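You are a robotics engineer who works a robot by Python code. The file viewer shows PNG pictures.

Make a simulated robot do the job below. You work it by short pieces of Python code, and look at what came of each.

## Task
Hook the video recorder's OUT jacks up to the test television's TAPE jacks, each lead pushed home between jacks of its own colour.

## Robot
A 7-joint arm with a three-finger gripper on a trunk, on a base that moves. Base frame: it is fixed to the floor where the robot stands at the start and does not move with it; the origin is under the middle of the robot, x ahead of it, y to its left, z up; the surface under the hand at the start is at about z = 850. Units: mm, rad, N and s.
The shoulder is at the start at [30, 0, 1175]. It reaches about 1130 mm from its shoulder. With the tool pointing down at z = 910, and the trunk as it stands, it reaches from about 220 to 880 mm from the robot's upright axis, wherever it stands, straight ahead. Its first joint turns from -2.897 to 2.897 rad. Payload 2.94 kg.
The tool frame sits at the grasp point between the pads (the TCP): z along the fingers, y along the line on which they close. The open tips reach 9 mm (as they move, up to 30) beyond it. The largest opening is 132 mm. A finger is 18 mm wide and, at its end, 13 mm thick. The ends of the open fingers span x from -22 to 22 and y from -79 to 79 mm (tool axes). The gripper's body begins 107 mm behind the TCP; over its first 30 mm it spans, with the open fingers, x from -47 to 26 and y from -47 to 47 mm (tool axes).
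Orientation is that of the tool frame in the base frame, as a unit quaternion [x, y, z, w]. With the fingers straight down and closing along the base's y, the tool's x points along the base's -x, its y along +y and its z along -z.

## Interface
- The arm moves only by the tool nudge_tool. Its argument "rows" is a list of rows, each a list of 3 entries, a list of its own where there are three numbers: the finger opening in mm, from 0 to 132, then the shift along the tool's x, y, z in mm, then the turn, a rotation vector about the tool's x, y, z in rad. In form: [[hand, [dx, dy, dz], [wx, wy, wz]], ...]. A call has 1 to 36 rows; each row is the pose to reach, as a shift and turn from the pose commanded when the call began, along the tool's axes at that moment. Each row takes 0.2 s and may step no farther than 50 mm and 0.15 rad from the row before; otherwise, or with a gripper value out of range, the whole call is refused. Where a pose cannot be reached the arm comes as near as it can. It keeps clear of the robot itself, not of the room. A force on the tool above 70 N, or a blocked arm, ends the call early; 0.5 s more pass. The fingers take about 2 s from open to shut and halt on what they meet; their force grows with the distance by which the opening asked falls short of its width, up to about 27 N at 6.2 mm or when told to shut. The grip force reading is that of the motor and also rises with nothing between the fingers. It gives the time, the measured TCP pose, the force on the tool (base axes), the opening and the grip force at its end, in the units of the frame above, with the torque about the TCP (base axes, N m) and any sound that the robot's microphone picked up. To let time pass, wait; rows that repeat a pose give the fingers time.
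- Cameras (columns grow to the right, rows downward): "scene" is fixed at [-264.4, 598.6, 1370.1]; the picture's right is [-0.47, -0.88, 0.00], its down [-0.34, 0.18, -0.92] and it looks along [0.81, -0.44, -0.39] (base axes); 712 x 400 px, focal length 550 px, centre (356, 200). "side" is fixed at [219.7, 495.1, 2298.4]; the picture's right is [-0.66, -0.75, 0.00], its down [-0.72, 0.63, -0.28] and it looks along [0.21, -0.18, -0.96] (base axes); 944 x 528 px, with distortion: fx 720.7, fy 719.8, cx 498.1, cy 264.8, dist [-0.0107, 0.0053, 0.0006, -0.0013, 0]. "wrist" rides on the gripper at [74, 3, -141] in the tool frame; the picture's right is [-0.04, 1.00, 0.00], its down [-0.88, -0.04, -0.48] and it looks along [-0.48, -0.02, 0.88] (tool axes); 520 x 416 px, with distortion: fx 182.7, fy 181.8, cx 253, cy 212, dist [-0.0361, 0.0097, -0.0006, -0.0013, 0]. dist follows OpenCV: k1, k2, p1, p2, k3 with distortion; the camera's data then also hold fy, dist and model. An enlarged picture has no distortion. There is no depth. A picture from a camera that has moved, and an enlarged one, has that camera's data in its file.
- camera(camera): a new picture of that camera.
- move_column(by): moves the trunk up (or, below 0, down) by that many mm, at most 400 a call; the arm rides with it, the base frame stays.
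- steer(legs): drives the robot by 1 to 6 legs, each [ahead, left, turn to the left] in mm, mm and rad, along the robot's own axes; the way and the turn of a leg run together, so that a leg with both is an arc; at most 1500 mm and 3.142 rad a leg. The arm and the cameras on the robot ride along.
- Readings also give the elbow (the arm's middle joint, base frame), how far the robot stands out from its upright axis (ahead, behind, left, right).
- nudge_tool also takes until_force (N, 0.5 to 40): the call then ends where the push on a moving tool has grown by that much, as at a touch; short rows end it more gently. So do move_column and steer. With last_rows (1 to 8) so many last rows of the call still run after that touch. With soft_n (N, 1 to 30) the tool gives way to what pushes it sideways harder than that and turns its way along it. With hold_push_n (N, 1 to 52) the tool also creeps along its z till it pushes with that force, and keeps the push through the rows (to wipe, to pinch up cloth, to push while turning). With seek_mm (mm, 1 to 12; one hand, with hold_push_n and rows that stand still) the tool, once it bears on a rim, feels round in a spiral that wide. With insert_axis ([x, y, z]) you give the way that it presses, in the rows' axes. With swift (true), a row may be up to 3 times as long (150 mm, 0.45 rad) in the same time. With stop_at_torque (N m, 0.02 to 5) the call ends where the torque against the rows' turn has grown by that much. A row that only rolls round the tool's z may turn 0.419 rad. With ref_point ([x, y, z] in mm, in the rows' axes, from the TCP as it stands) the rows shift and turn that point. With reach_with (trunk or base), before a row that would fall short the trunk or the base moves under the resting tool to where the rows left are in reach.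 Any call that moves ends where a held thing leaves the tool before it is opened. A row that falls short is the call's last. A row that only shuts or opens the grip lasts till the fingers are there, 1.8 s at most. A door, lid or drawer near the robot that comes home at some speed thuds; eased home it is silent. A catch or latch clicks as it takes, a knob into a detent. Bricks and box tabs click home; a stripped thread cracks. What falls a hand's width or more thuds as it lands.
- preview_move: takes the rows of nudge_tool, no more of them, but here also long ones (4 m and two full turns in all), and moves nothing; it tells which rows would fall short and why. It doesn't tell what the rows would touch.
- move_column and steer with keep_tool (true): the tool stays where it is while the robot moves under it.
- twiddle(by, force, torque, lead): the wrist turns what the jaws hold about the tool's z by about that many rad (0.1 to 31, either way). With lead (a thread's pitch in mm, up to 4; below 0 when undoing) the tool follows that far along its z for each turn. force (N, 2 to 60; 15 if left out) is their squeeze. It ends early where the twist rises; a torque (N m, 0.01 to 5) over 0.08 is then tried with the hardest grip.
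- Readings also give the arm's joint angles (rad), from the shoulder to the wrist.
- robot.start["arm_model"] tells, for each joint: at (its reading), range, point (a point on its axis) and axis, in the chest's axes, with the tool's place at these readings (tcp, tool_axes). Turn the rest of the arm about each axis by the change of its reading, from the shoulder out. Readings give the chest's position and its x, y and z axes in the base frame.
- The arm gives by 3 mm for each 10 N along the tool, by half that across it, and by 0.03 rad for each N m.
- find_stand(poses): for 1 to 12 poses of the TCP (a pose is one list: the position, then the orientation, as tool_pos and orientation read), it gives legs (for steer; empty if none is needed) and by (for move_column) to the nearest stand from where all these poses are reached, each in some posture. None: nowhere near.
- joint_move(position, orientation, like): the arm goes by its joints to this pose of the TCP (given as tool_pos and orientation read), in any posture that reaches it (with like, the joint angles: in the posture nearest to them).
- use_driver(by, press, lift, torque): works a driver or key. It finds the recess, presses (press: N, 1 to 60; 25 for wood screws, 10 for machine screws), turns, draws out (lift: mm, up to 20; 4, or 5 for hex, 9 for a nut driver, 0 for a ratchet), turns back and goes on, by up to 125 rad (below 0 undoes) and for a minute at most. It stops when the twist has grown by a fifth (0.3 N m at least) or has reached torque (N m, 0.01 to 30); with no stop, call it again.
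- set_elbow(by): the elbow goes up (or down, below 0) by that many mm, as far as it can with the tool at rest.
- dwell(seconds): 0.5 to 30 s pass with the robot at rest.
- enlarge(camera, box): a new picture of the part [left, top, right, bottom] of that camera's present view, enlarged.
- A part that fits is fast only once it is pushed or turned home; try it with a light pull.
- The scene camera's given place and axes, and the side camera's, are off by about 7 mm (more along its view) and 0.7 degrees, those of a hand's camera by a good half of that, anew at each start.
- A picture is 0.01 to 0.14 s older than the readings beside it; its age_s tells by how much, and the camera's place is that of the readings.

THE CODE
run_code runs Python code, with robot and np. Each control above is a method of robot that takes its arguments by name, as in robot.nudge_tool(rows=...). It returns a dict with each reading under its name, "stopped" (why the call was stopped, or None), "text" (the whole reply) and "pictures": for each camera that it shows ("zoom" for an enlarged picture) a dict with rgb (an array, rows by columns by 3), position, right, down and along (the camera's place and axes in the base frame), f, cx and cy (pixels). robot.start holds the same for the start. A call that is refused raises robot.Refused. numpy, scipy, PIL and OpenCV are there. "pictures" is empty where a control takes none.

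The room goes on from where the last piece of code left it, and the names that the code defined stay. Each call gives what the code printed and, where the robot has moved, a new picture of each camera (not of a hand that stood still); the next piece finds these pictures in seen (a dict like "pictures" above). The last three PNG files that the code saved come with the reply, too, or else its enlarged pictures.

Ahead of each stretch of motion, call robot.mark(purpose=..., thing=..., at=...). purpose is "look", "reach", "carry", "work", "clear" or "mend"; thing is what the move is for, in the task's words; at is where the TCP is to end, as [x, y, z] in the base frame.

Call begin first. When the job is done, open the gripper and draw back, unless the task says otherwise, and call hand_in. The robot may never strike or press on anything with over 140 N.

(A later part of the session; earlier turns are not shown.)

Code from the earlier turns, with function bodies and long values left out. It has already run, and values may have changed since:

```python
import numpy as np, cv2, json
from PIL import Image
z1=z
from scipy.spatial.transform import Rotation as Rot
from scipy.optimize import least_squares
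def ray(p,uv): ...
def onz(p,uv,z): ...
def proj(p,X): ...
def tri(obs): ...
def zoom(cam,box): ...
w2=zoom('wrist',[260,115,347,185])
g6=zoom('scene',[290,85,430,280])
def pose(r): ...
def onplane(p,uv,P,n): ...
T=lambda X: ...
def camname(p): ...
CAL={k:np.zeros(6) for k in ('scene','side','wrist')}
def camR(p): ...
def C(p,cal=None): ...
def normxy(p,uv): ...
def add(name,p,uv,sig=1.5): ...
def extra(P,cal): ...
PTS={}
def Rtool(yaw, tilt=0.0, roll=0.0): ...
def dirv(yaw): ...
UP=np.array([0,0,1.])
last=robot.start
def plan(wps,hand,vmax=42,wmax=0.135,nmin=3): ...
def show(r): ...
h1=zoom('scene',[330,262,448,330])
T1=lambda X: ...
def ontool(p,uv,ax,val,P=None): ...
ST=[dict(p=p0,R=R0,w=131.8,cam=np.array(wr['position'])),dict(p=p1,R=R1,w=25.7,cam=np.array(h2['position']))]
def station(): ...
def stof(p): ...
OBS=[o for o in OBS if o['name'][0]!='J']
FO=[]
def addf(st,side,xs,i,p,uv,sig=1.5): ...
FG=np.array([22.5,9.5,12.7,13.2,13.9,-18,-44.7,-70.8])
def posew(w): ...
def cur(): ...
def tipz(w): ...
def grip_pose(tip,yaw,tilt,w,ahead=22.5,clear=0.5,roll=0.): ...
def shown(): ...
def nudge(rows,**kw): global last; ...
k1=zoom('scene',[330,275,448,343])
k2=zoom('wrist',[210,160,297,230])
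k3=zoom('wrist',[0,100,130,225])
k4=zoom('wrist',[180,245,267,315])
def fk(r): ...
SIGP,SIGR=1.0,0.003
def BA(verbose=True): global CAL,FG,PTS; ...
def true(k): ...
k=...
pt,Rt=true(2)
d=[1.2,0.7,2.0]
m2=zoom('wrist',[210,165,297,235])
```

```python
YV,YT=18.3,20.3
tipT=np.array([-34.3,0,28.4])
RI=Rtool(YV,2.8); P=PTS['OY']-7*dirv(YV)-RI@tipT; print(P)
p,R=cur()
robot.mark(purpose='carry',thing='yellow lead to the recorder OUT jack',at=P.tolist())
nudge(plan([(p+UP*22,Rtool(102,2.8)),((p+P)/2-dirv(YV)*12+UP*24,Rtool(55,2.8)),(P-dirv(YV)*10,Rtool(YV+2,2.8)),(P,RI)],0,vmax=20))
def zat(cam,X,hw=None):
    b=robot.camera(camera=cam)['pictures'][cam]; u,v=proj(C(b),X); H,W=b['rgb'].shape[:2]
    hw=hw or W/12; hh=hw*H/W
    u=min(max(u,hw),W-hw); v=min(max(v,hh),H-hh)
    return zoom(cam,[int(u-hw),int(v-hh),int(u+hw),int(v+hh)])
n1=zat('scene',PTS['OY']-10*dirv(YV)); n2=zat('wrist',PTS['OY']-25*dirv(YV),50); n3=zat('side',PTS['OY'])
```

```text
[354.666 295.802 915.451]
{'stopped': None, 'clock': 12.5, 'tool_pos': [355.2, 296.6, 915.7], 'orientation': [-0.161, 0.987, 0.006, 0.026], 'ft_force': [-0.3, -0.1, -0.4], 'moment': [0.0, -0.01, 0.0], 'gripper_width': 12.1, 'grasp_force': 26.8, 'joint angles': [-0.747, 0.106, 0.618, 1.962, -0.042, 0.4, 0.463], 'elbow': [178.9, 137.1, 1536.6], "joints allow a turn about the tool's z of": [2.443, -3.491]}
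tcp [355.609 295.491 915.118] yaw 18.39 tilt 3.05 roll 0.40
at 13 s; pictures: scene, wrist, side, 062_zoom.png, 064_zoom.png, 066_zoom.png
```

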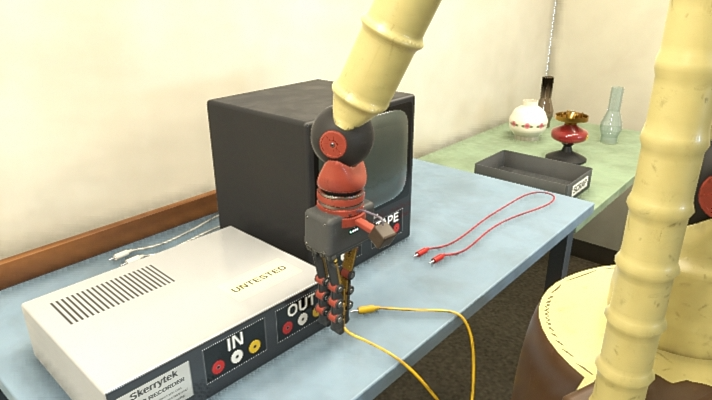

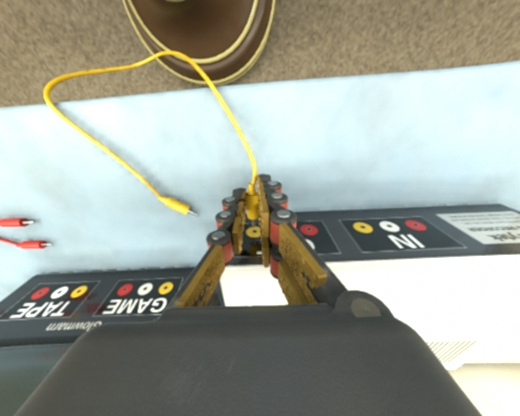

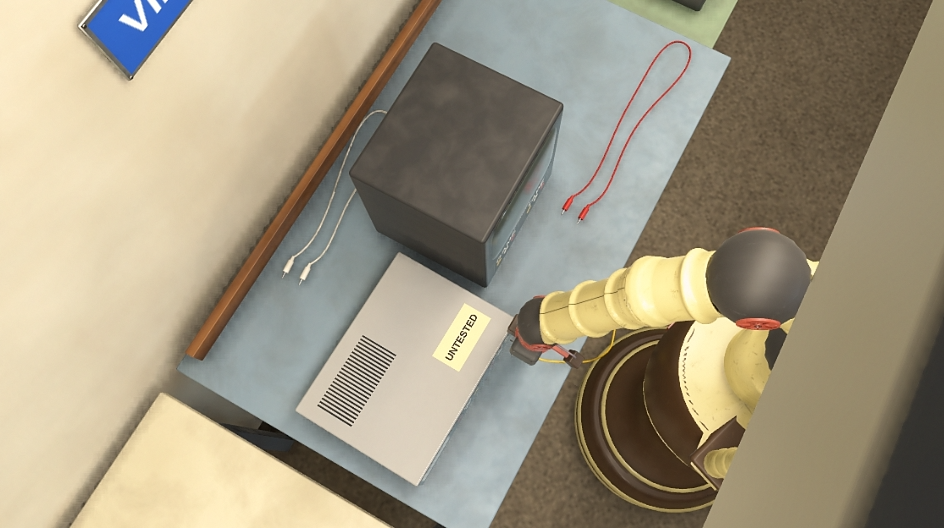

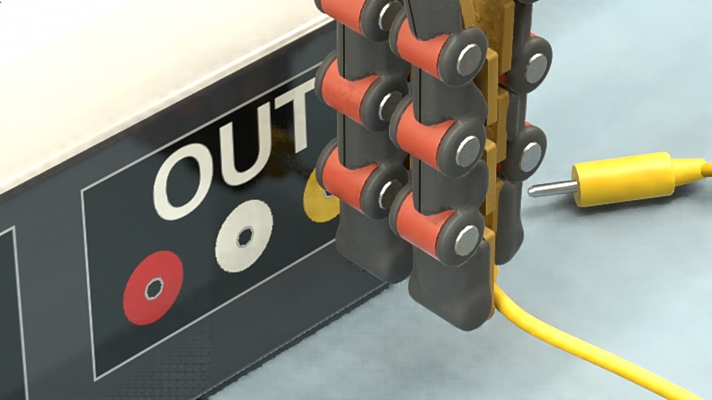

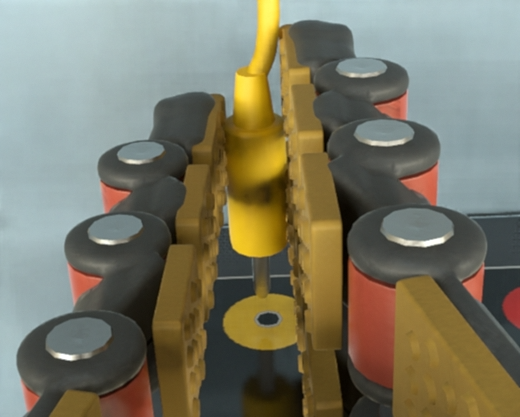

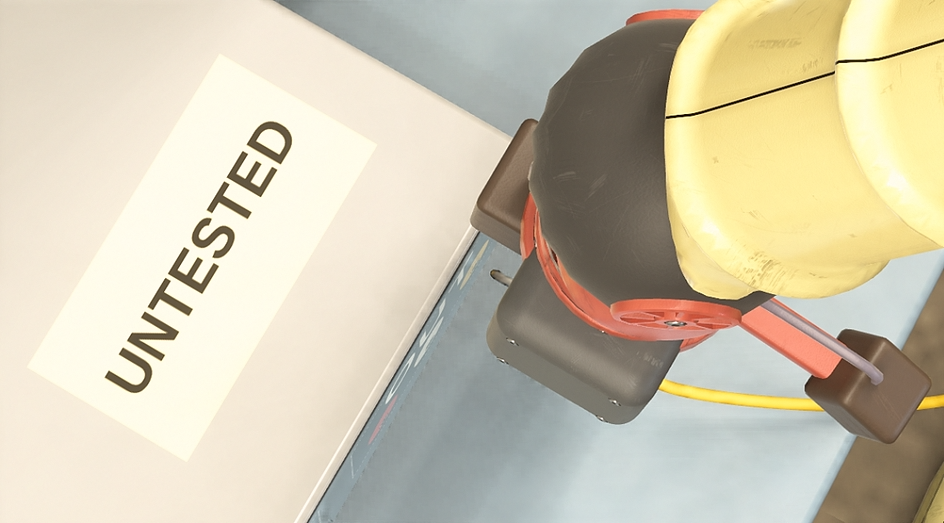

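```python
from scipy import ndimage as ndi
def find_hole(z,uv,col,rad=45):
    im=z['rgb'].astype(float); R_,G_,B_=im[...,0],im[...,1],im[...,2]
    if col=='Y': m=(R_>B_*1.5)&(G_>B_*1.3)&(R_>90)
    elif col=='R': m=(R_>G_*1.4)&(R_>B_*1.3)&(R_>100)
    else: m=(im.min(2)>0.86*np.percentile(im.min(2)[max(0,int(uv[1])-rad):int(uv[1])+rad,max(0,int(uv[0])-rad):int(uv[0])+rad],97))
    h=ndi.binary_fill_holes(m)&~m; L,n=ndi.label(h); best=None
    for i in range(1,n+1):
        yy,xx=np.nonzero(L==i)
        if len(xx)<25: continue
        c=np.array([xx.mean()+.5,yy.mean()+.5]); d=np.linalg.norm(c-uv)
        if d<rad and (best is None or d<best[0]): best=(d,c,len(xx))
    return best
def jacks(names,addobs=True):
    out=[]
    b=robot.camera(camera='wrist')['pictures']['wrist']
    for n in names:
        u,v=proj(C(b),PTS[n])
        if not(8<u<512 and 8<v<305): continue
        z=zat('wrist',PTS[n]); uv=proj(C(z),PTS[n]); h=find_hole(z,uv,n[1],22)
        print(n,uv,h)
        if h is not None:
            out.append((n,z,h[1]))
            if addobs: add(n,z,h[1],1.0)
    return out
k=station()
J=jacks(['OR','IY','GY','GW','GR','TY','TW','TR'])
add('OY',n2,(268,319))
addf(k,1,1,0,n1,(466,241));addf(k,1,1,1,n1,(468,152));addf(k,1,1,2,n1,(469,61));addf(k,-1,1,0,n1,(531,157));addf(k,-1,1,1,n1,(536,69))
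addf(k,1,1,0,n2,(361,67));addf(k,1,1,1,n2,(384,132));addf(k,1,1,2,n2,(417,226));addf(k,-1,1,0,n2,(141,151));addf(k,-1,1,1,n2,(115,228));addf(k,-1,1,2,n2,(78,338))
BA()
pt,Rt=true(k)
X,e=tri([(C(n2),(262.5,297)),(C(n3),(491,272))]);print('tip',X,e)
n4=zoom('wrist',[210,165,297,235])
Image.fromarray(np.hstack([m2['rgb'],n4['rgb']])).resize((2080,834),Image.LANCZOS).save('cmp.png')
```

```text
OR [261.315 211.402] (np.float64(8.277120376132078), array([266.175, 218.102]), 477)
IY [259.265 209.259] (np.float64(8.97854843308885), array([264.029, 216.87 ]), 454)
GY [267.761 209.686] (np.float64(4.83382256075824), array([270.166, 213.879]), 377)
GW [264.   209.26] (np.float64(4.4774533944940025), array([266.49 , 212.981]), 397)
GR [265.172 208.717] (np.float64(4.29685596900684), array([267.666, 212.216]), 380)
TY [261.173 210.278] (np.float64(4.099624823241527), array([264.146, 213.101]), 336)
TW [260.367 210.258] (np.float64(3.613642839746631), array([262.822, 212.91 ]), 366)
TR [236.847 213.14 ] (np.float64(3.310591880752539), array([238.792, 215.819]), 360)
cost 21.36059891394007 293 FG [ 23.266  10.283  12.499  13.073  13.722 -18.102 -44.202 -70.169]
scene [-1.202  1.193 -4.664] [0.37  0.297 0.319]
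side [ 1.962 -0.628 -1.072] [-0.01   0.09  -0.156]
wrist [1.963 0.474 1.502] [ 0.252 -0.187  0.079]
st 0 131.8 [-0.484 -0.299 -0.342] [-0.078 -0.002 -0.033] [-0. -0.] sc -0.3 -0.6 | wr 0.0 -0.1 | si 0.0 0.0 | sc 0.0 0.3 | wr 0.1 0.1 | si -0.1 -0.0 | sc -0.0 0.5 | wr 0.1 0.1 | si 0.1 -0.1 | sc 0.1 -0.7 | wr 0.1 0.2 | sc 0.1 0.2 | wr 0.1 -0.1 | sc -0.1 0.2 | wr 0.1 -0.1
st 1 25.7 [-0.19  -0.088  0.512] [ 0.007 -0.054  0.056] [21.162  0.386] sc -0.2 0.0 | sc -0.1 0.1 | sc 0.0 -0.3 | sc 0.3 0.1 | sc 0.2 0.1 | wr -0.1 -0.1 | wr -0.0 0.0 | wr -0.0 -0.1 | wr 0.0 0.1
st 2 18.9 [1.257 1.399 0.221] [0.03  0.012 0.016] [20.66   0.175] sc -0.1 0.1 | sc 0.1 0.2 | sc 0.1 -0.1 | sc -0.0 -0.2 | sc -0.1 -0.1 | wr -0.1 -0.1 | wr -0.1 0.1 | wr -0.0 0.1 | wr -0.0 -0.2 | wr -0.0 0.0
st 3 12.1 [-0.349 -0.835 -0.39 ] [-0.011 -0.015  0.058] [19.915 -0.867] sc 0.1 0.1 | sc -0.1 -0.0 | sc -0.0 -0.2 | sc -0.1 0.1 | sc -0.0 -0.1 | wr 0.2 -0.1 | wr 0.1 -0.0 | wr 0.1 -0.0 | wr -0.1 0.1 | wr -0.1 0.1 | wr -0.0 -0.1
GR [546.164 160.961 888.79 ] [0.7 0.7 0.8] sc 0.2 0.2 | wr 0.1 0.5 | wr -0.0 -0.0 | wr 0.1 0.1 | wr 0.0 -0.0
GW [535.802 189.098 888.78 ] [0.7 0.6 0.8] sc 0.5 0.3 | wr -0.2 0.0 | wr -0.1 -0.0 | wr -0.0 0.1 | wr 0.0 -0.0
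GY [525.442 217.229 888.771] [0.7 0.7 0.8] sc 0.3 -0.0 | wr 0.1 -0.0 | wr -0.0 0.1 | wr -0.1 0.1 | wr 0.0 -0.0
IY [357.799 423.272 888.882] [0.8 0.9 0.8] sc -0.1 0.2 | si 0.0 -0.3 | wr -0.0 -0.0
OR [376.726 366.3   888.858] [0.7 0.8 0.8] sc 0.1 -0.1 | si 0.2 0.2 | wr -0.0 0.2 | wr -0.0 0.0
OW [386.108 337.815 888.871] [0.7 0.7 0.8] wr -0.0 -0.1 | sc -0.0 0.1
OY [395.49  309.329 888.879] [0.7 0.7 0.8] sc 0.1 0.2 | si 0.2 0.0 | wr 0.1 -0.0 | wr -0.2 0.0 | wr 0.1 0.0
R1t [525.365  41.238 852.954] [0.8 0.7 0.8] si 0.1 -0.0 | sc -0.4 0.1 | wr -0.0 -0.1 | sc -0.1 -0.2
R2t [487.573  29.403 852.971] [0.7 0.7 0.8] si -0.1 -0.1 | sc -0.1 -0.3 | wr -0.2 -0.5 | sc -0.3 0.1
TR [591.114  39.25  888.78 ] [0.8 0.8 0.8] sc 0.0 -0.1 | wr 0.1 -0.0 | si 0.1 -0.1 | wr 0.0 -0.0
TW [580.779  67.33  888.776] [0.8 0.7 0.8] sc 0.1 0.1 | wr 0.1 -0.2 | si -0.1 -0.0 | wr -0.0 0.0
TY [570.445  95.411 888.771] [0.8 0.7 0.8] sc 0.3 0.1 | wr 0.0 0.1 | si -0.1 0.1 | wr -0.0 0.0
W1t [804.268 571.886 852.923] [1.6 1.5 0.9] si 0.1 0.1 | sc -0.1 -0.3
W2t [768.75  554.747 852.99 ] [1.5 1.4 0.9] si 0.1 -0.1 | sc -0.1 0.0
Y1t [405.538 240.888 853.011] [0.7 0.7 0.8] si -0.0 0.2 | sc -0.2 -0.1 | wr -0.1 0.1 | sc 0.1 -0.0
Y2t [367.9   231.47  853.055] [0.6 0.6 0.8] si -0.2 0.1 | sc -0.3 -0.1 | wr -0.1 -0.1 | wr 0.1 -0.2 | wr 0.1 -0.1 | sc -0.0 0.2 | sc -0.0 -0.2
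tip [390.02  307.082 890.134] [0.08343936570805142, 0.08343936570797646]
at 13 s; pictures: none, as the robot has not moved
```

```python
def CW(p):
    q=C(p)
    if camname(p)!='wrist': return q
    s=ST[stof(p)]; Q=Rot.from_rotvec(s['d'][3:6]).as_matrix()
    q['position']=s['p']+s['d'][:3]+Q@(q['position']-s['p'])
    for a in ('right','down','along'): q[a]=Q@q[a]
    return q
X,e=tri([(CW(n2),(262.5,297)),(C(n3),(491,272))]);print('tip',X,e,'in tool',Rt.T@(X-pt),'jack in tool',Rt.T@(PTS['OY']-pt),pt)
def crop(z,c,hw,s):
    return Image.fromarray(z['rgb']).crop((c[0]-hw[0],c[1]-hw[1],c[0]+hw[0],c[1]+hw[1])).resize((2*hw[0]*s,2*hw[1]*s),Image.LANCZOS)
A=np.hstack([np.array(crop(m2,(255,235),(70,160),3)),np.array(crop(n4,(255,235),(70,160),3)),np.array(crop(n3,(490,270),(30,48),10))])
Image.fromarray(A).save('cmp.png')
import os;print(os.getcwd())
```

```text
tip [390.318 306.691 888.619] [0.13557275636028113, 0.13557275636016927] in tool [-35.818   0.062  27.959] jack in tool [-41.565   0.923  28.011] [355.059 294.651 914.626]
/workdir/runs/start0
at 13 s; pictures: cmp.png
```

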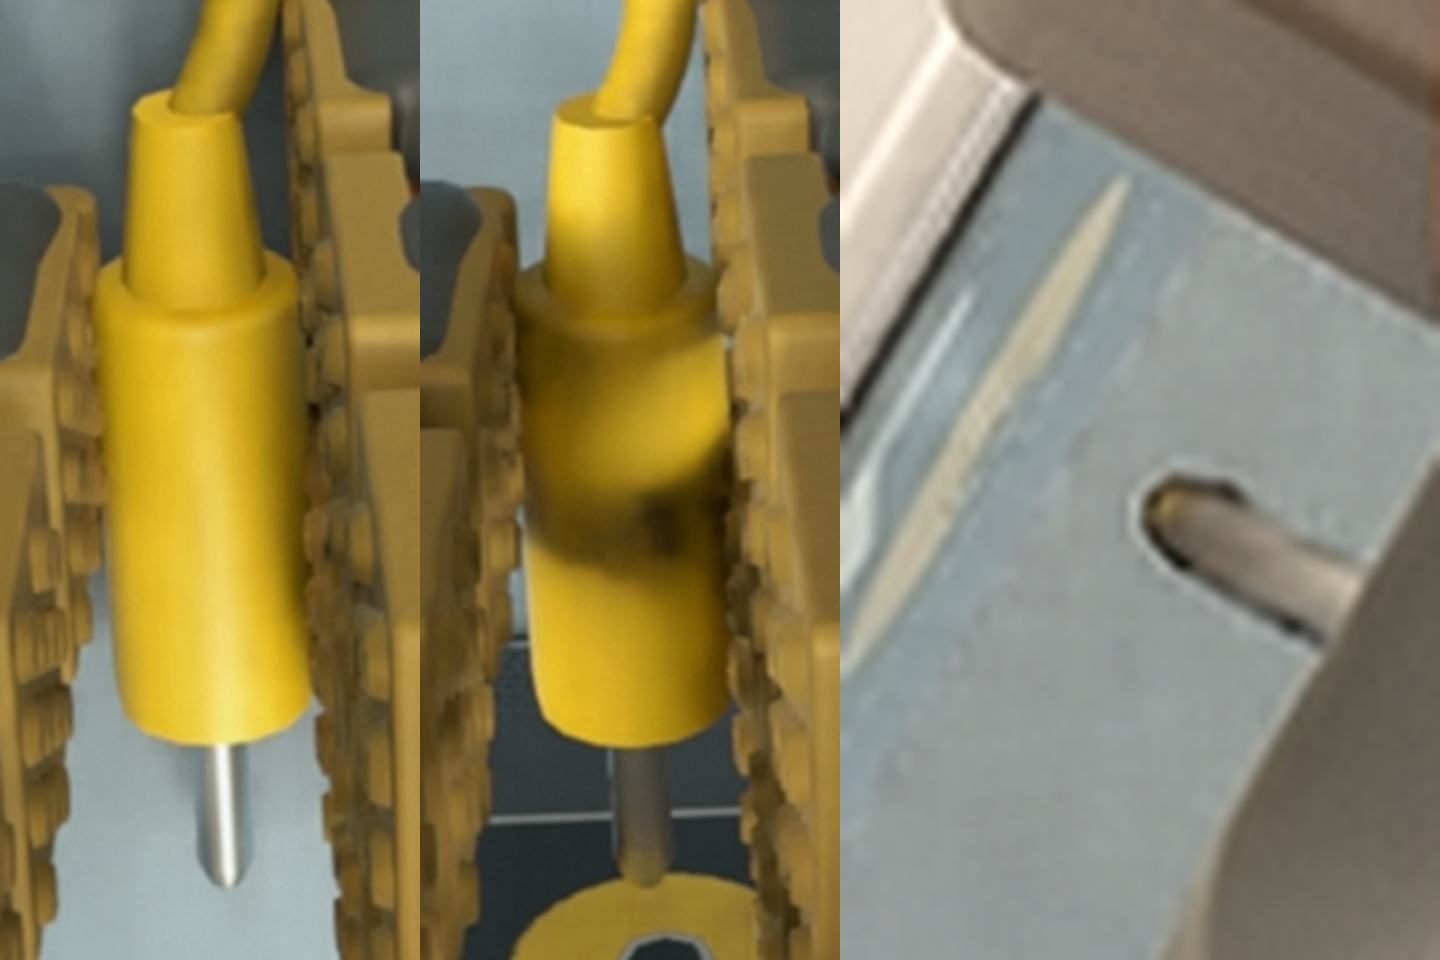

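View /workdir/runs/start0/cmp.png

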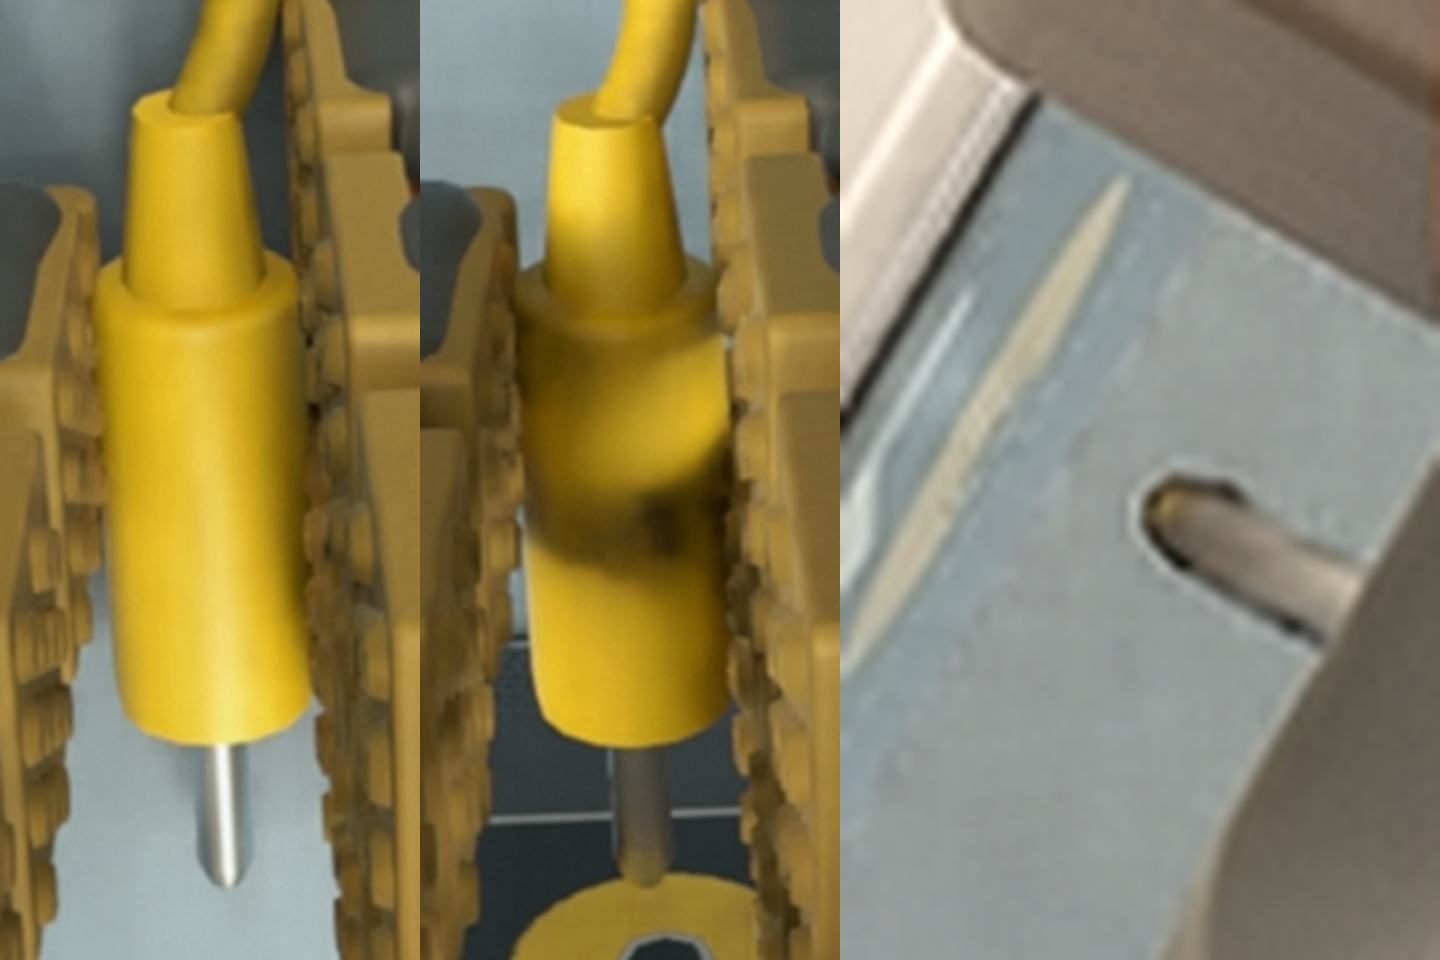

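```python
def insert(tip,jack,yaw,Rt,over=2.0,guard=16,rv=None):
    n=dirv(yaw); d=jack-tip; gap=d@n; lat=d-gap*n; tot=gap+13+over
    s=[]; x=0
    while x<tot-1e-6:
        x=min(tot,x+(2.0 if x<gap+9 else 1.2)); s.append(x)
    rows=[[0,(Rt.T@(lat+n*q)).tolist(),[0,0,0]] for q in s]
    print('gap',gap,'lat',lat,len(rows))
    return nudge(rows,until_force=guard)
robot.mark(purpose='work',thing='push the yellow plug home in the recorder OUT jack',at=(pt+18.7*dirv(YV)).tolist())
r=insert(X,PTS['OY'],YV,Rt); print(r['text'])
o1=zat('scene',PTS['OY']-10*dirv(YV)); o2=zoom('wrist',[210,165,297,235]); o3=zat('side',PTS['OY'])
```

```text
gap 5.738559293391768 lat [-0.277  0.836  0.26 ] 12
{'stopped': None, 'clock': 16.1, 'tool_pos': [370.8, 302.8, 915.8], 'orientation': [-0.162, 0.987, 0.006, 0.021], 'ft_force': [-12.6, -2.0, 2.0], 'moment': [-0.06, 0.25, 0.08], 'gripper_width': 12.1, 'grasp_force': 26.5, 'joint angles': [-0.73, 0.143, 0.604, 1.915, -0.026, 0.436, 0.428], 'elbow': [189.7, 145.2, 1533.5], "joints allow a turn about the tool's z of": [2.443, -3.316]}
tcp [369.892 302.191 916.201] yaw 18.64 tilt 2.32 roll 0.36
clock: 16.1
tool_pos: [370.8, 302.8, 915.8]
orientation: [-0.162, 0.987, 0.006, 0.021]
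ft_force: [-12.6, -2.0, 2.0]
moment: [-0.06, 0.25, 0.08]
gripper_width: 12.1
grasp_force: 26.5
joint angles: [-0.73, 0.143, 0.604, 1.915, -0.026, 0.436, 0.428]
elbow: [189.7, 145.2, 1533.5]
joints allow a turn about the tool's z of: [2.443, -3.316]
trunk travel left (down, up): [-239.0, 301.0]
robot x, y, heading: [-0.3, -0.3, 0.002]
stands out: [427.0, 270.0, 363.0, 270.0]
chest position: [1.7, 4.9, 1173.3]
chest axes: [[1.0, 0.0001, -0.001], [-0.0001, 1.0, -0.0027], [0.001, 0.0027, 1.0]]
at 16 s; pictures: scene, wrist, side, 091_zoom.png, 092_zoom.png, 094_zoom.png
```

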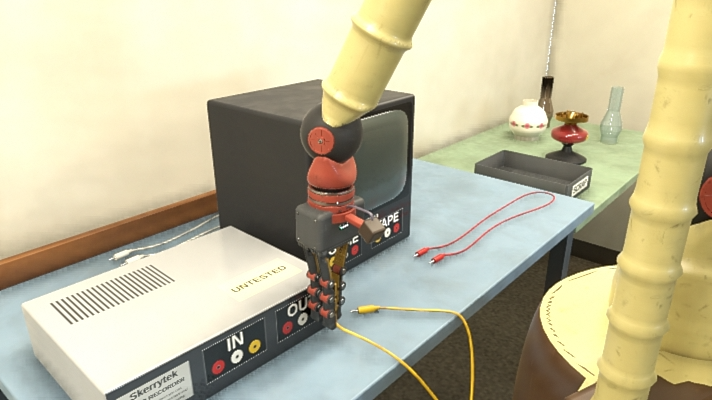

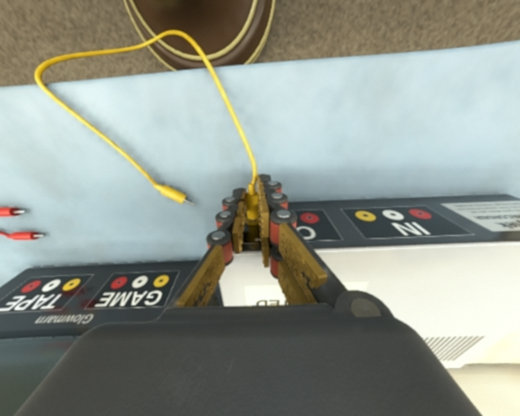

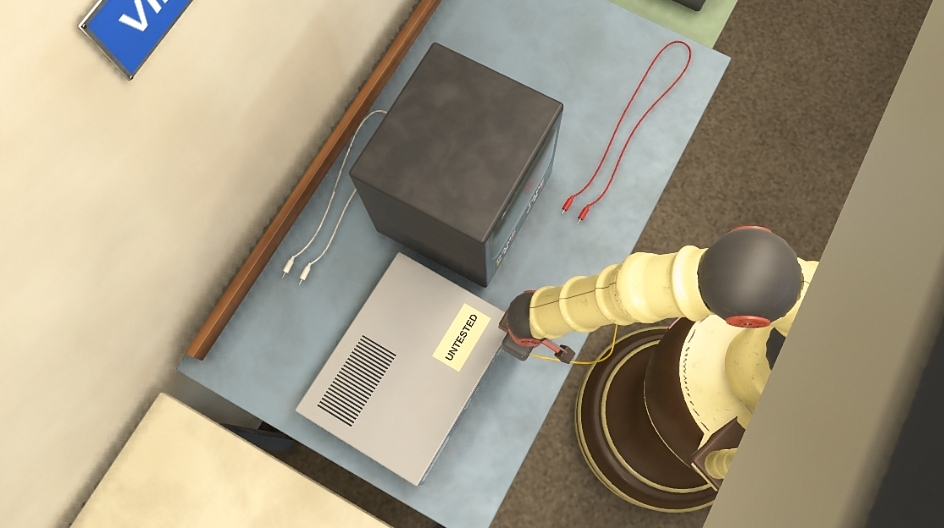

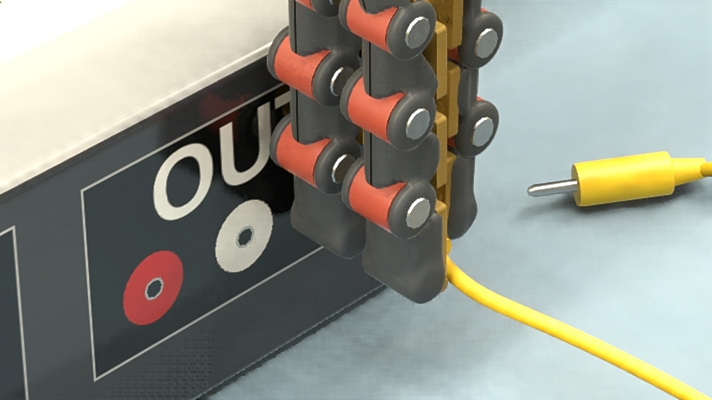

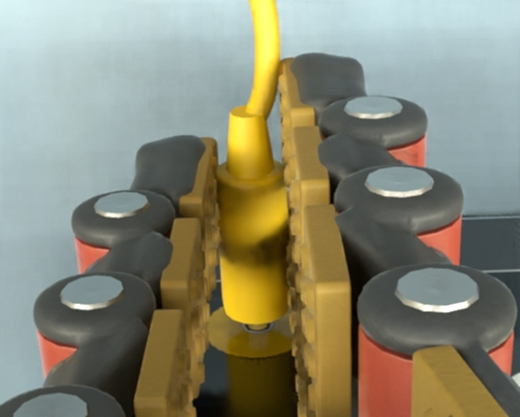

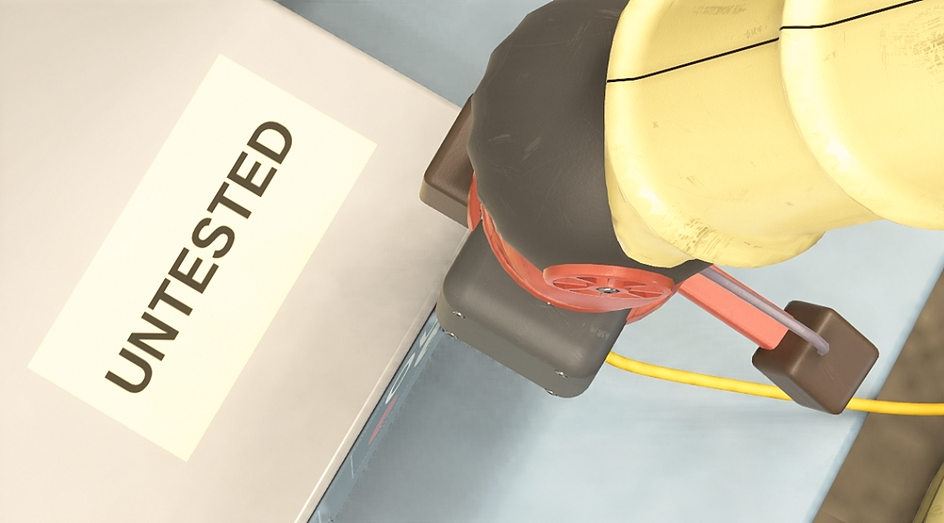

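```python
def locate(names=('OR','OW','OY','IY','GY','GW','GR','TY','TW','TR'),extra=(),fing=(),quiet=True):
    # hand pose from jacks seen by the wrist camera and finger screws seen by fixed cameras
    b=robot.camera(camera='wrist')['pictures']['wrist']; p,R=posew(b); ob=[]
    for n in names:
        if (PTS[n]-b['position'])@b['along']<20: continue
        u,v=proj(C(b),PTS[n])
        if not(8<u<512 and 8<v<305): continue
        u=int(min(max(u,44),476));v=int(min(max(v,35),381))
        z=zoom('wrist',[u-43,v-35,u+44,v+35]); h=find_hole(z,proj(C(z),PTS[n]),n[1],20)
        if h is not None and h[2]>60: ob.append((PTS[n],C(z),h[1],n))
    for X,z,uv in extra: ob.append((X,C(z),np.array(uv,float),'x'))
    w=last['gripper_width']; dw=-0.87 if last['grasp_force']>10 else 0.2
    def f(x):
        Q=Rot.from_rotvec(x[3:]).as_matrix(); r=[]
        for X,z,uv,_ in ob: r+=list((proj(z,p+Q.T@(X-p-x[:3]))-uv)/1.0)
        for side,xs,i,z,uv in fing:
            t=np.array([xs*(FG[0] if side>0 else FG[1]),side*((w+dw)/2+FG[2+i]),FG[5+i]+tipz(w)-8.85])
            r+=list((proj(C(z),p+x[:3]+Q@R@t)-uv)/1.2)
        return np.array(r+list(x[:3]/1.0)+list(x[3:]/0.001))
    s=least_squares(f,np.zeros(6),x_scale='jac',loss='soft_l1')
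    print('locate',[o[3] for o in ob],'corr',s.x[:3],np.degrees(s.x[3:]),'sd',np.sqrt(np.diag(np.linalg.inv(s.jac.T@s.jac)))[:3],'res',s.fun[:-6].round(1))
    Q=Rot.from_rotvec(s.x[3:]).as_matrix()
    global LOC; LOC=(p,s.x[:3],Q)
    return p+s.x[:3],Q@R
def CL(z):
    q=C(z)
    if camname(z)!='wrist': return q
    p,d,Q=LOC; q['position']=p+d+Q@(q['position']-p)
    for a in ('right','down','along'): q[a]=Q@q[a]
    return q
pt2,Rt2=locate(fing=[(1,1,0,o1,(418,213)),(1,1,1,o1,(419,124)),(1,1,2,o1,(419,33)),(-1,1,0,o1,(483,131)),(-1,1,1,o1,(487,42))])
tipT=np.array([-35.7,0.06,28.0])
d=pt2+Rt2@tipT-PTS['OY']; print('depth',d@dirv(YV),'side',d@dirv(YV+90),'up',d[2])
def circle(z,c,a,r,n=40):
    a=a/np.linalg.norm(a); e1=np.cross(a,UP); e1/=np.linalg.norm(e1); e2=np.cross(a,e1); t=np.linspace(0,2*np.pi,n)
    return proj(z,c+r*(np.outer(np.cos(t),e1)+np.outer(np.sin(t),e2)))
def overlay(z,curves,c,hw,s):
    im=np.array(crop(z,c,hw,s))
    for col,q in curves:
        cv2.polylines(im,[((q-[c[0]-hw[0],c[1]-hw[1]])*s*16-8).astype(np.int32)],False,col,1,cv2.LINE_AA,4)
    return im
def plugcurves(z,tip,a,col=(0,0,255)):
    return [(col,circle(z,tip-a*s_,a,r_)) for s_,r_ in [(0,.3),(13,5.75),(41,5.75),(51,3)]]
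A=np.hstack([overlay(n4,plugcurves(CW(n4),X,dirv(YV)),(255,235),(70,160),3),overlay(o2,plugcurves(CL(o2),PTS['OY']+13*dirv(YV),dirv(YV))+[((0,255,0),circle(CL(o2),PTS['OY'],dirv(YV),9.5))],(255,235),(70,160),3)])
Image.fromarray(A).save('cmp.png')
```

```text
locate ['OR', 'IY', 'GY', 'GW', 'GR', 'TY', 'TW', 'TR'] corr [-0.156 -1.775 -0.563] [-0.007 -0.06   0.077] sd [0.115 0.109 0.126] res [-0.1  0.2 -0.   0.3  0.5  0.1  0.2  0.  -0.1  0.2  0.1  0.  -0.   0.3 -0.   0.1  0.  -0.1 -1.  -0.6 -1.3 -1.  -0.   0.1 -0.1  0.3]
depth 9.577943894114107 side 0.11698104269843189 up 0.2657661974548091
at 16 s; pictures: cmp.png
```

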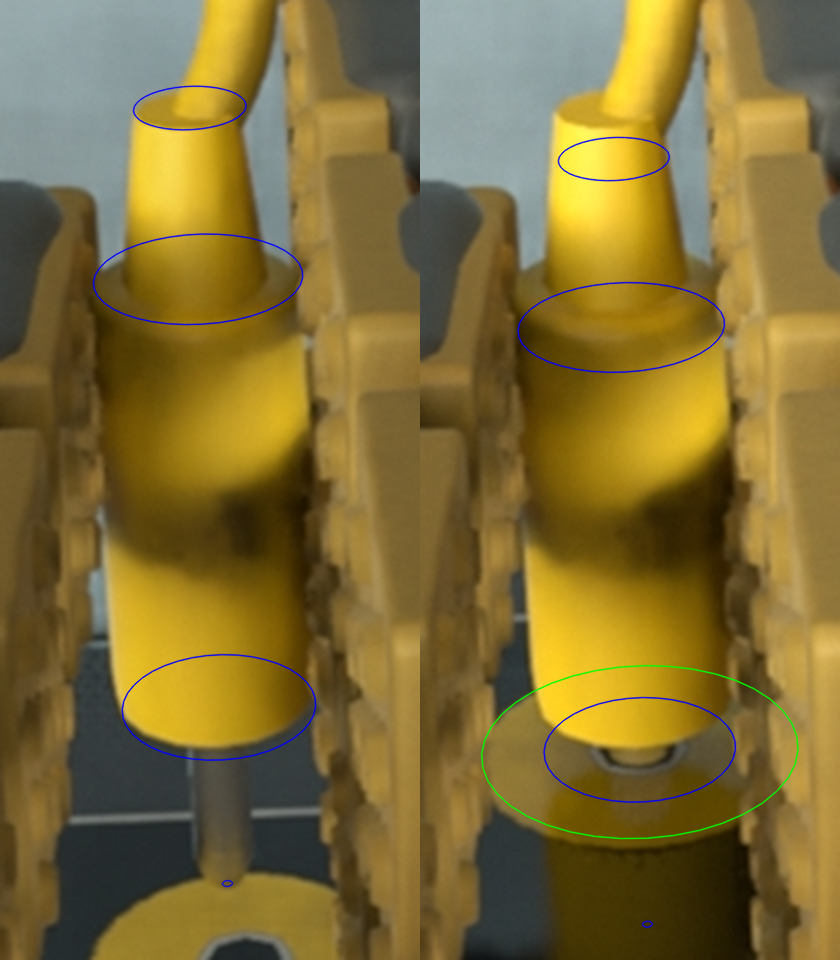

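```python
n=dirv(YV)
r=nudge([[0,(Rt2.T@n*q).tolist(),[0,0,0]] for q in np.arange(1,6.1,1)],until_force=11); print(r['text'])
o1=zat('scene',PTS['OY']-10*dirv(YV)); o2=zoom('wrist',[210,165,297,235])
pt2,Rt2=locate(names=('GY','GW','GR','TY','TW','TR','OR','IY'))
d=pt2+Rt2@tipT-PTS['OY']; print('depth',d@dirv(YV),'side',d@dirv(YV+90),'up',d[2])
def plugcurves(z,tip,a,col=(0,0,255)):
    return [(col,circle(z,tip-a*s_,a,r_)) for s_,r_ in [(0,.3),(14,5.75),(40,5.75),(51,3)]]
Image.fromarray(o1['rgb']).save('a.png')
Image.fromarray(overlay(o2,plugcurves(CL(o2),PTS['OY']+14*dirv(YV),dirv(YV))+[((0,255,0),circle(CL(o2),PTS['OY'],dirv(YV),10))],(255,235),(70,160),3)).save('cmp.png')
```

```text
{'stopped': None, 'clock': 17.7, 'tool_pos': [378.6, 302.7, 914.8], 'orientation': [-0.163, 0.986, 0.006, 0.022], 'ft_force': [-9.5, -3.5, 3.0], 'moment': [-0.05, 0.15, 0.01], 'gripper_width': 12.1, 'grasp_force': 26.6, 'joint angles': [-0.723, 0.152, 0.6, 1.902, -0.03, 0.442, 0.422], 'elbow': [193.1, 144.2, 1532.4], "joints allow a turn about the tool's z of": [2.443, -3.316], 'heard': 'snap'}
tcp [376.518 302.732 915.488] yaw 18.59 tilt 2.31 roll 0.32
clock: 17.7
tool_pos: [378.6, 302.7, 914.8]
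orientation: [-0.163, 0.986, 0.006, 0.022]
ft_force: [-9.5, -3.5, 3.0]
moment: [-0.05, 0.15, 0.01]
gripper_width: 12.1
grasp_force: 26.6
joint angles: [-0.723, 0.152, 0.6, 1.902, -0.03, 0.442, 0.422]
elbow: [193.1, 144.2, 1532.4]
joints allow a turn about the tool's z of: [2.443, -3.316]
trunk travel left (down, up): [-239.0, 301.0]
robot x, y, heading: [-0.2, -0.3, 0.002]
stands out: [433.0, 270.0, 364.0, 270.0]
chest position: [2.5, 2.4, 1173.5]
chest axes: [[1.0, -0.0001, -0.0017], [0.0001, 1.0, -0.0025], [0.0017, 0.0025, 1.0]]
heard: snap
locate ['GY', 'GW', 'GR', 'TY', 'TW', 'TR', 'OR', 'IY'] corr [-1.586 -1.334  1.212] [-0.025 -0.041  0.344] sd [0.185 0.241 0.242] res [-0.8  0.9 -0.5  0.7 -0.2  0.4  0.4  0.1  0.2  0.1  0.3 -0.5  2.5 -3.9 -0.8 -0.3]
depth 14.80232913117896 side -0.4661861286987646 up 1.3066261642298969
at 18 s; pictures: scene, wrist, side, a.png, cmp.png
```

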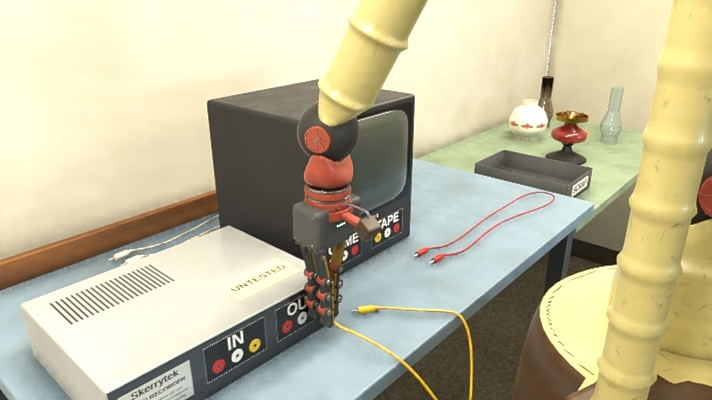

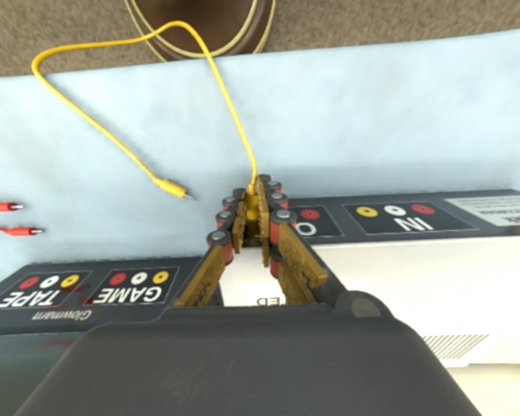

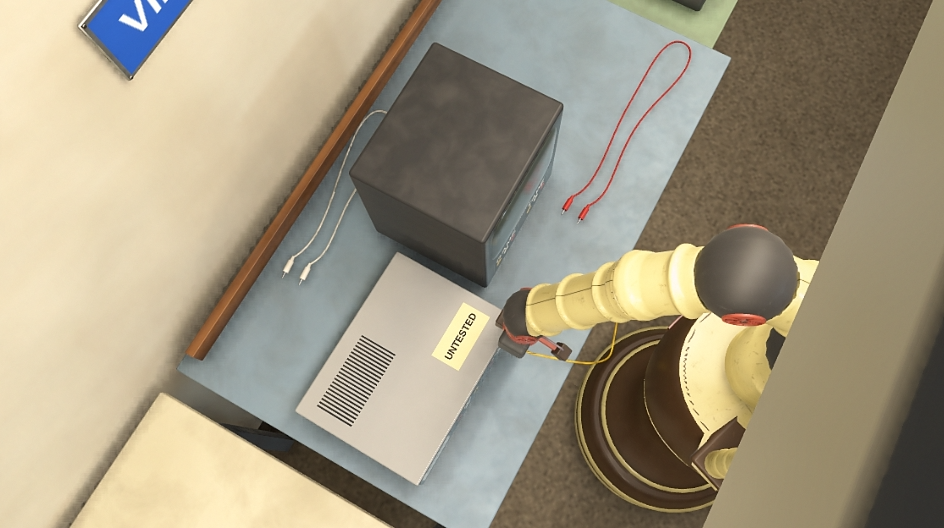

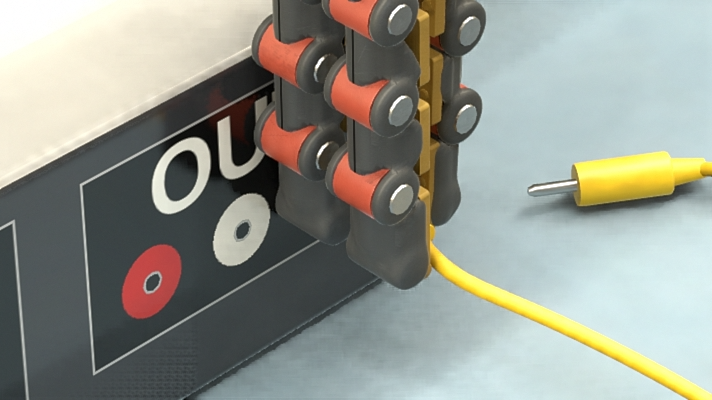

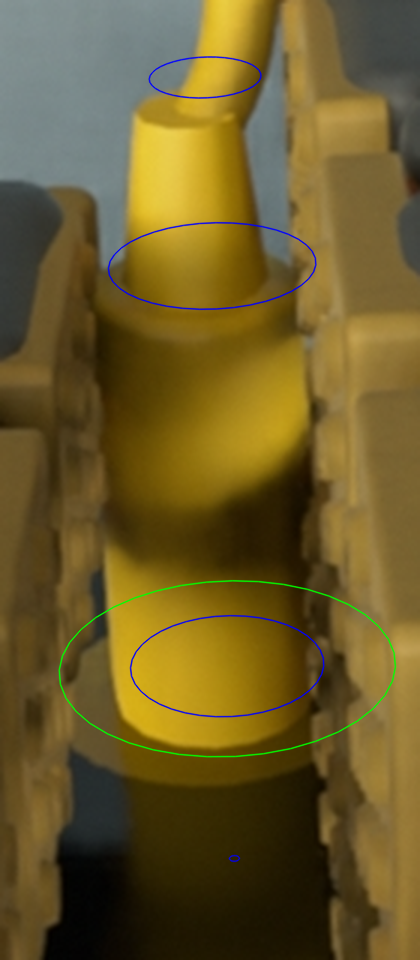

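```python
robot.mark(purpose='work',thing='light pull on the yellow plug',at=(pt2-1*n).tolist())
r=nudge([[0,(Rt2.T@(-n*q)).tolist(),[0,0,0]] for q in (2.5,4.5,5.4,5.4,5.4)])
o1=zat('scene',PTS['OY']-10*dirv(YV)); o2=zoom('wrist',[210,165,297,235])
```

```text
{'stopped': None, 'clock': 18.7, 'tool_pos': [378.3, 302.8, 914.6], 'orientation': [-0.161, 0.987, 0.006, 0.026], 'ft_force': [3.4, -3.0, -1.1], 'mean force': [3.43, -2.39, -2.45], 'moment': [-0.05, 0.0, 0.03], 'gripper_width': 12.1, 'grasp_force': 26.5, 'joint angles': [-0.728, 0.141, 0.604, 1.915, -0.044, 0.426, 0.445], 'elbow': [189.6, 142.3, 1529.1], "joints allow a turn about the tool's z of": [2.443, -3.316]}
tcp [377.008 302.885 914.25 ] yaw 18.45 tilt 2.93 roll 0.27
at 19 s; pictures: scene, wrist, side, 125_zoom.png, 126_zoom.png
```

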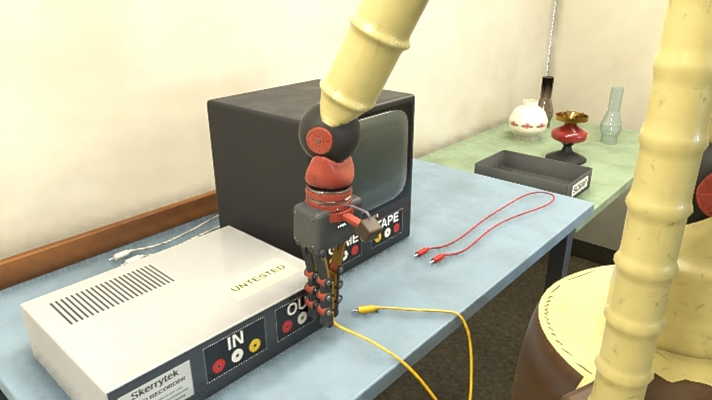

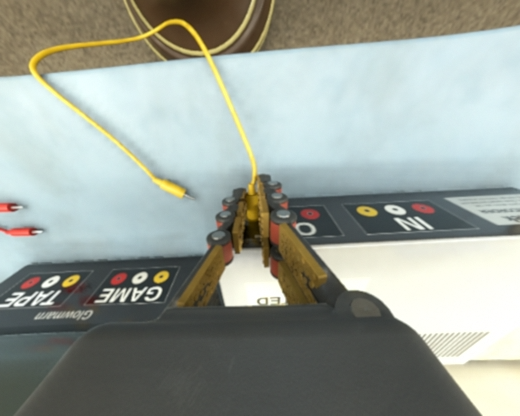

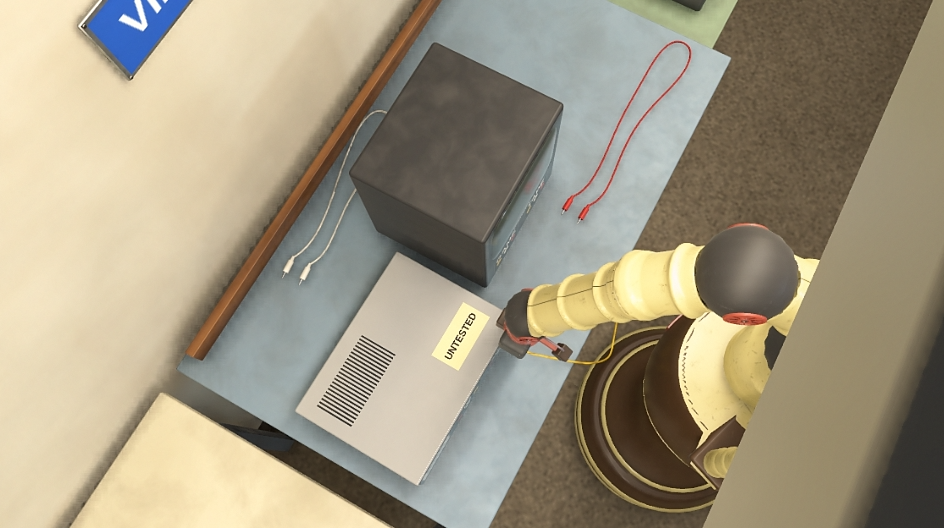

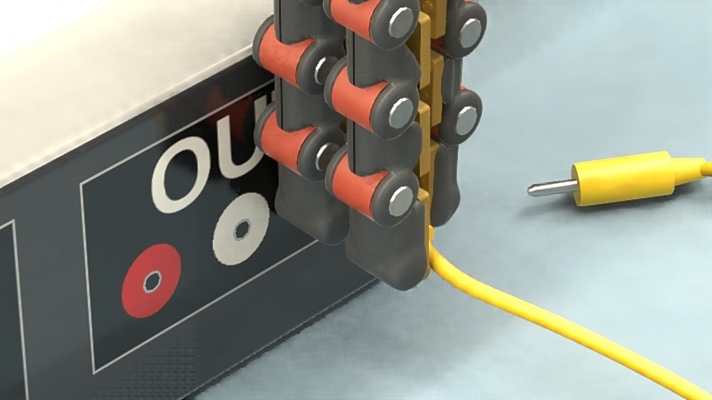

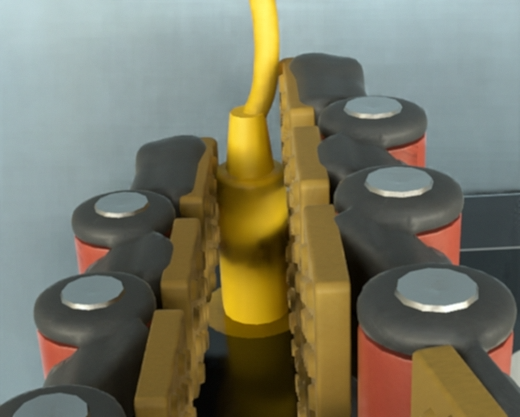

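```python
ZP=853.0
TVJ=('GY','GW','GR','TY','TW','TR')
pt2,Rt2=locate(names=TVJ,fing=[(1,1,0,o1,(401,201)),(1,1,1,o1,(401,112)),(1,1,2,o1,(401,22)),(-1,1,0,o1,(466,120)),(-1,1,1,o1,(470,30))])
tY=onz(C(o1),(528,191),ZP); eY=onz(C(o1),(703,169),ZP); print(tY,eY,np.linalg.norm(tY-eY),np.degrees(np.arctan2(*(tY-eY)[1::-1])))
q1=zat('wrist',(tY+eY)/2); print(proj(CL(q1),tY),proj(CL(q1),eY))
nT=dirv(YT);uT=dirv(YT+90)
for pic,uv in [(z1,(578,200)),(z1,(584,10)),(g6,(467,25)),(g6,(454,120)),(g6,(360,265))]:
    X=onplane(C(pic),uv,PTS['TY'],nT)-PTS['TY']; print(X@uT,X[2])
X=onplane(CW(w2),(113,392),PTS['TY'],nT)-PTS['TY']; print(X@uT,X[2])
d=PTS['GY']-PTS['TR'];print(np.degrees(np.arctan2(d[1],d[0]))-90)
```

```text
locate ['GY', 'GW', 'GR', 'TY', 'TW', 'TR'] corr [-0.158 -1.365  1.228] [-0.005  0.002  0.012] sd [0.42  0.216 0.318] res [ 0.2 -0.2 -0.1 -0.   0.1 -0.   0.   0.   0.   0.2 -0.1 -0.1 -0.4 -0.1 -0.3  0.2 -0.3 -0.3  0.3 -0.2  0.5  1.5]
[416.691 240.453 853.   ] [402.533 192.343 853.   ] 50.15014883561749 73.60182130296529
[393.68  274.356] [149.53  150.214]
-109.11468911536787 -34.72542828886844
-108.15129385248544 64.0185690507335
-105.55110653231296 262.32391708312014
-89.74177851848724 173.01578355880804
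49.5373411473308 67.10110671953441
-113.19467472907773 -23.284011414468864
20.253424106091757
at 19 s; pictures: 133_zoom.png, 134_zoom.png, 136_zoom.png
```

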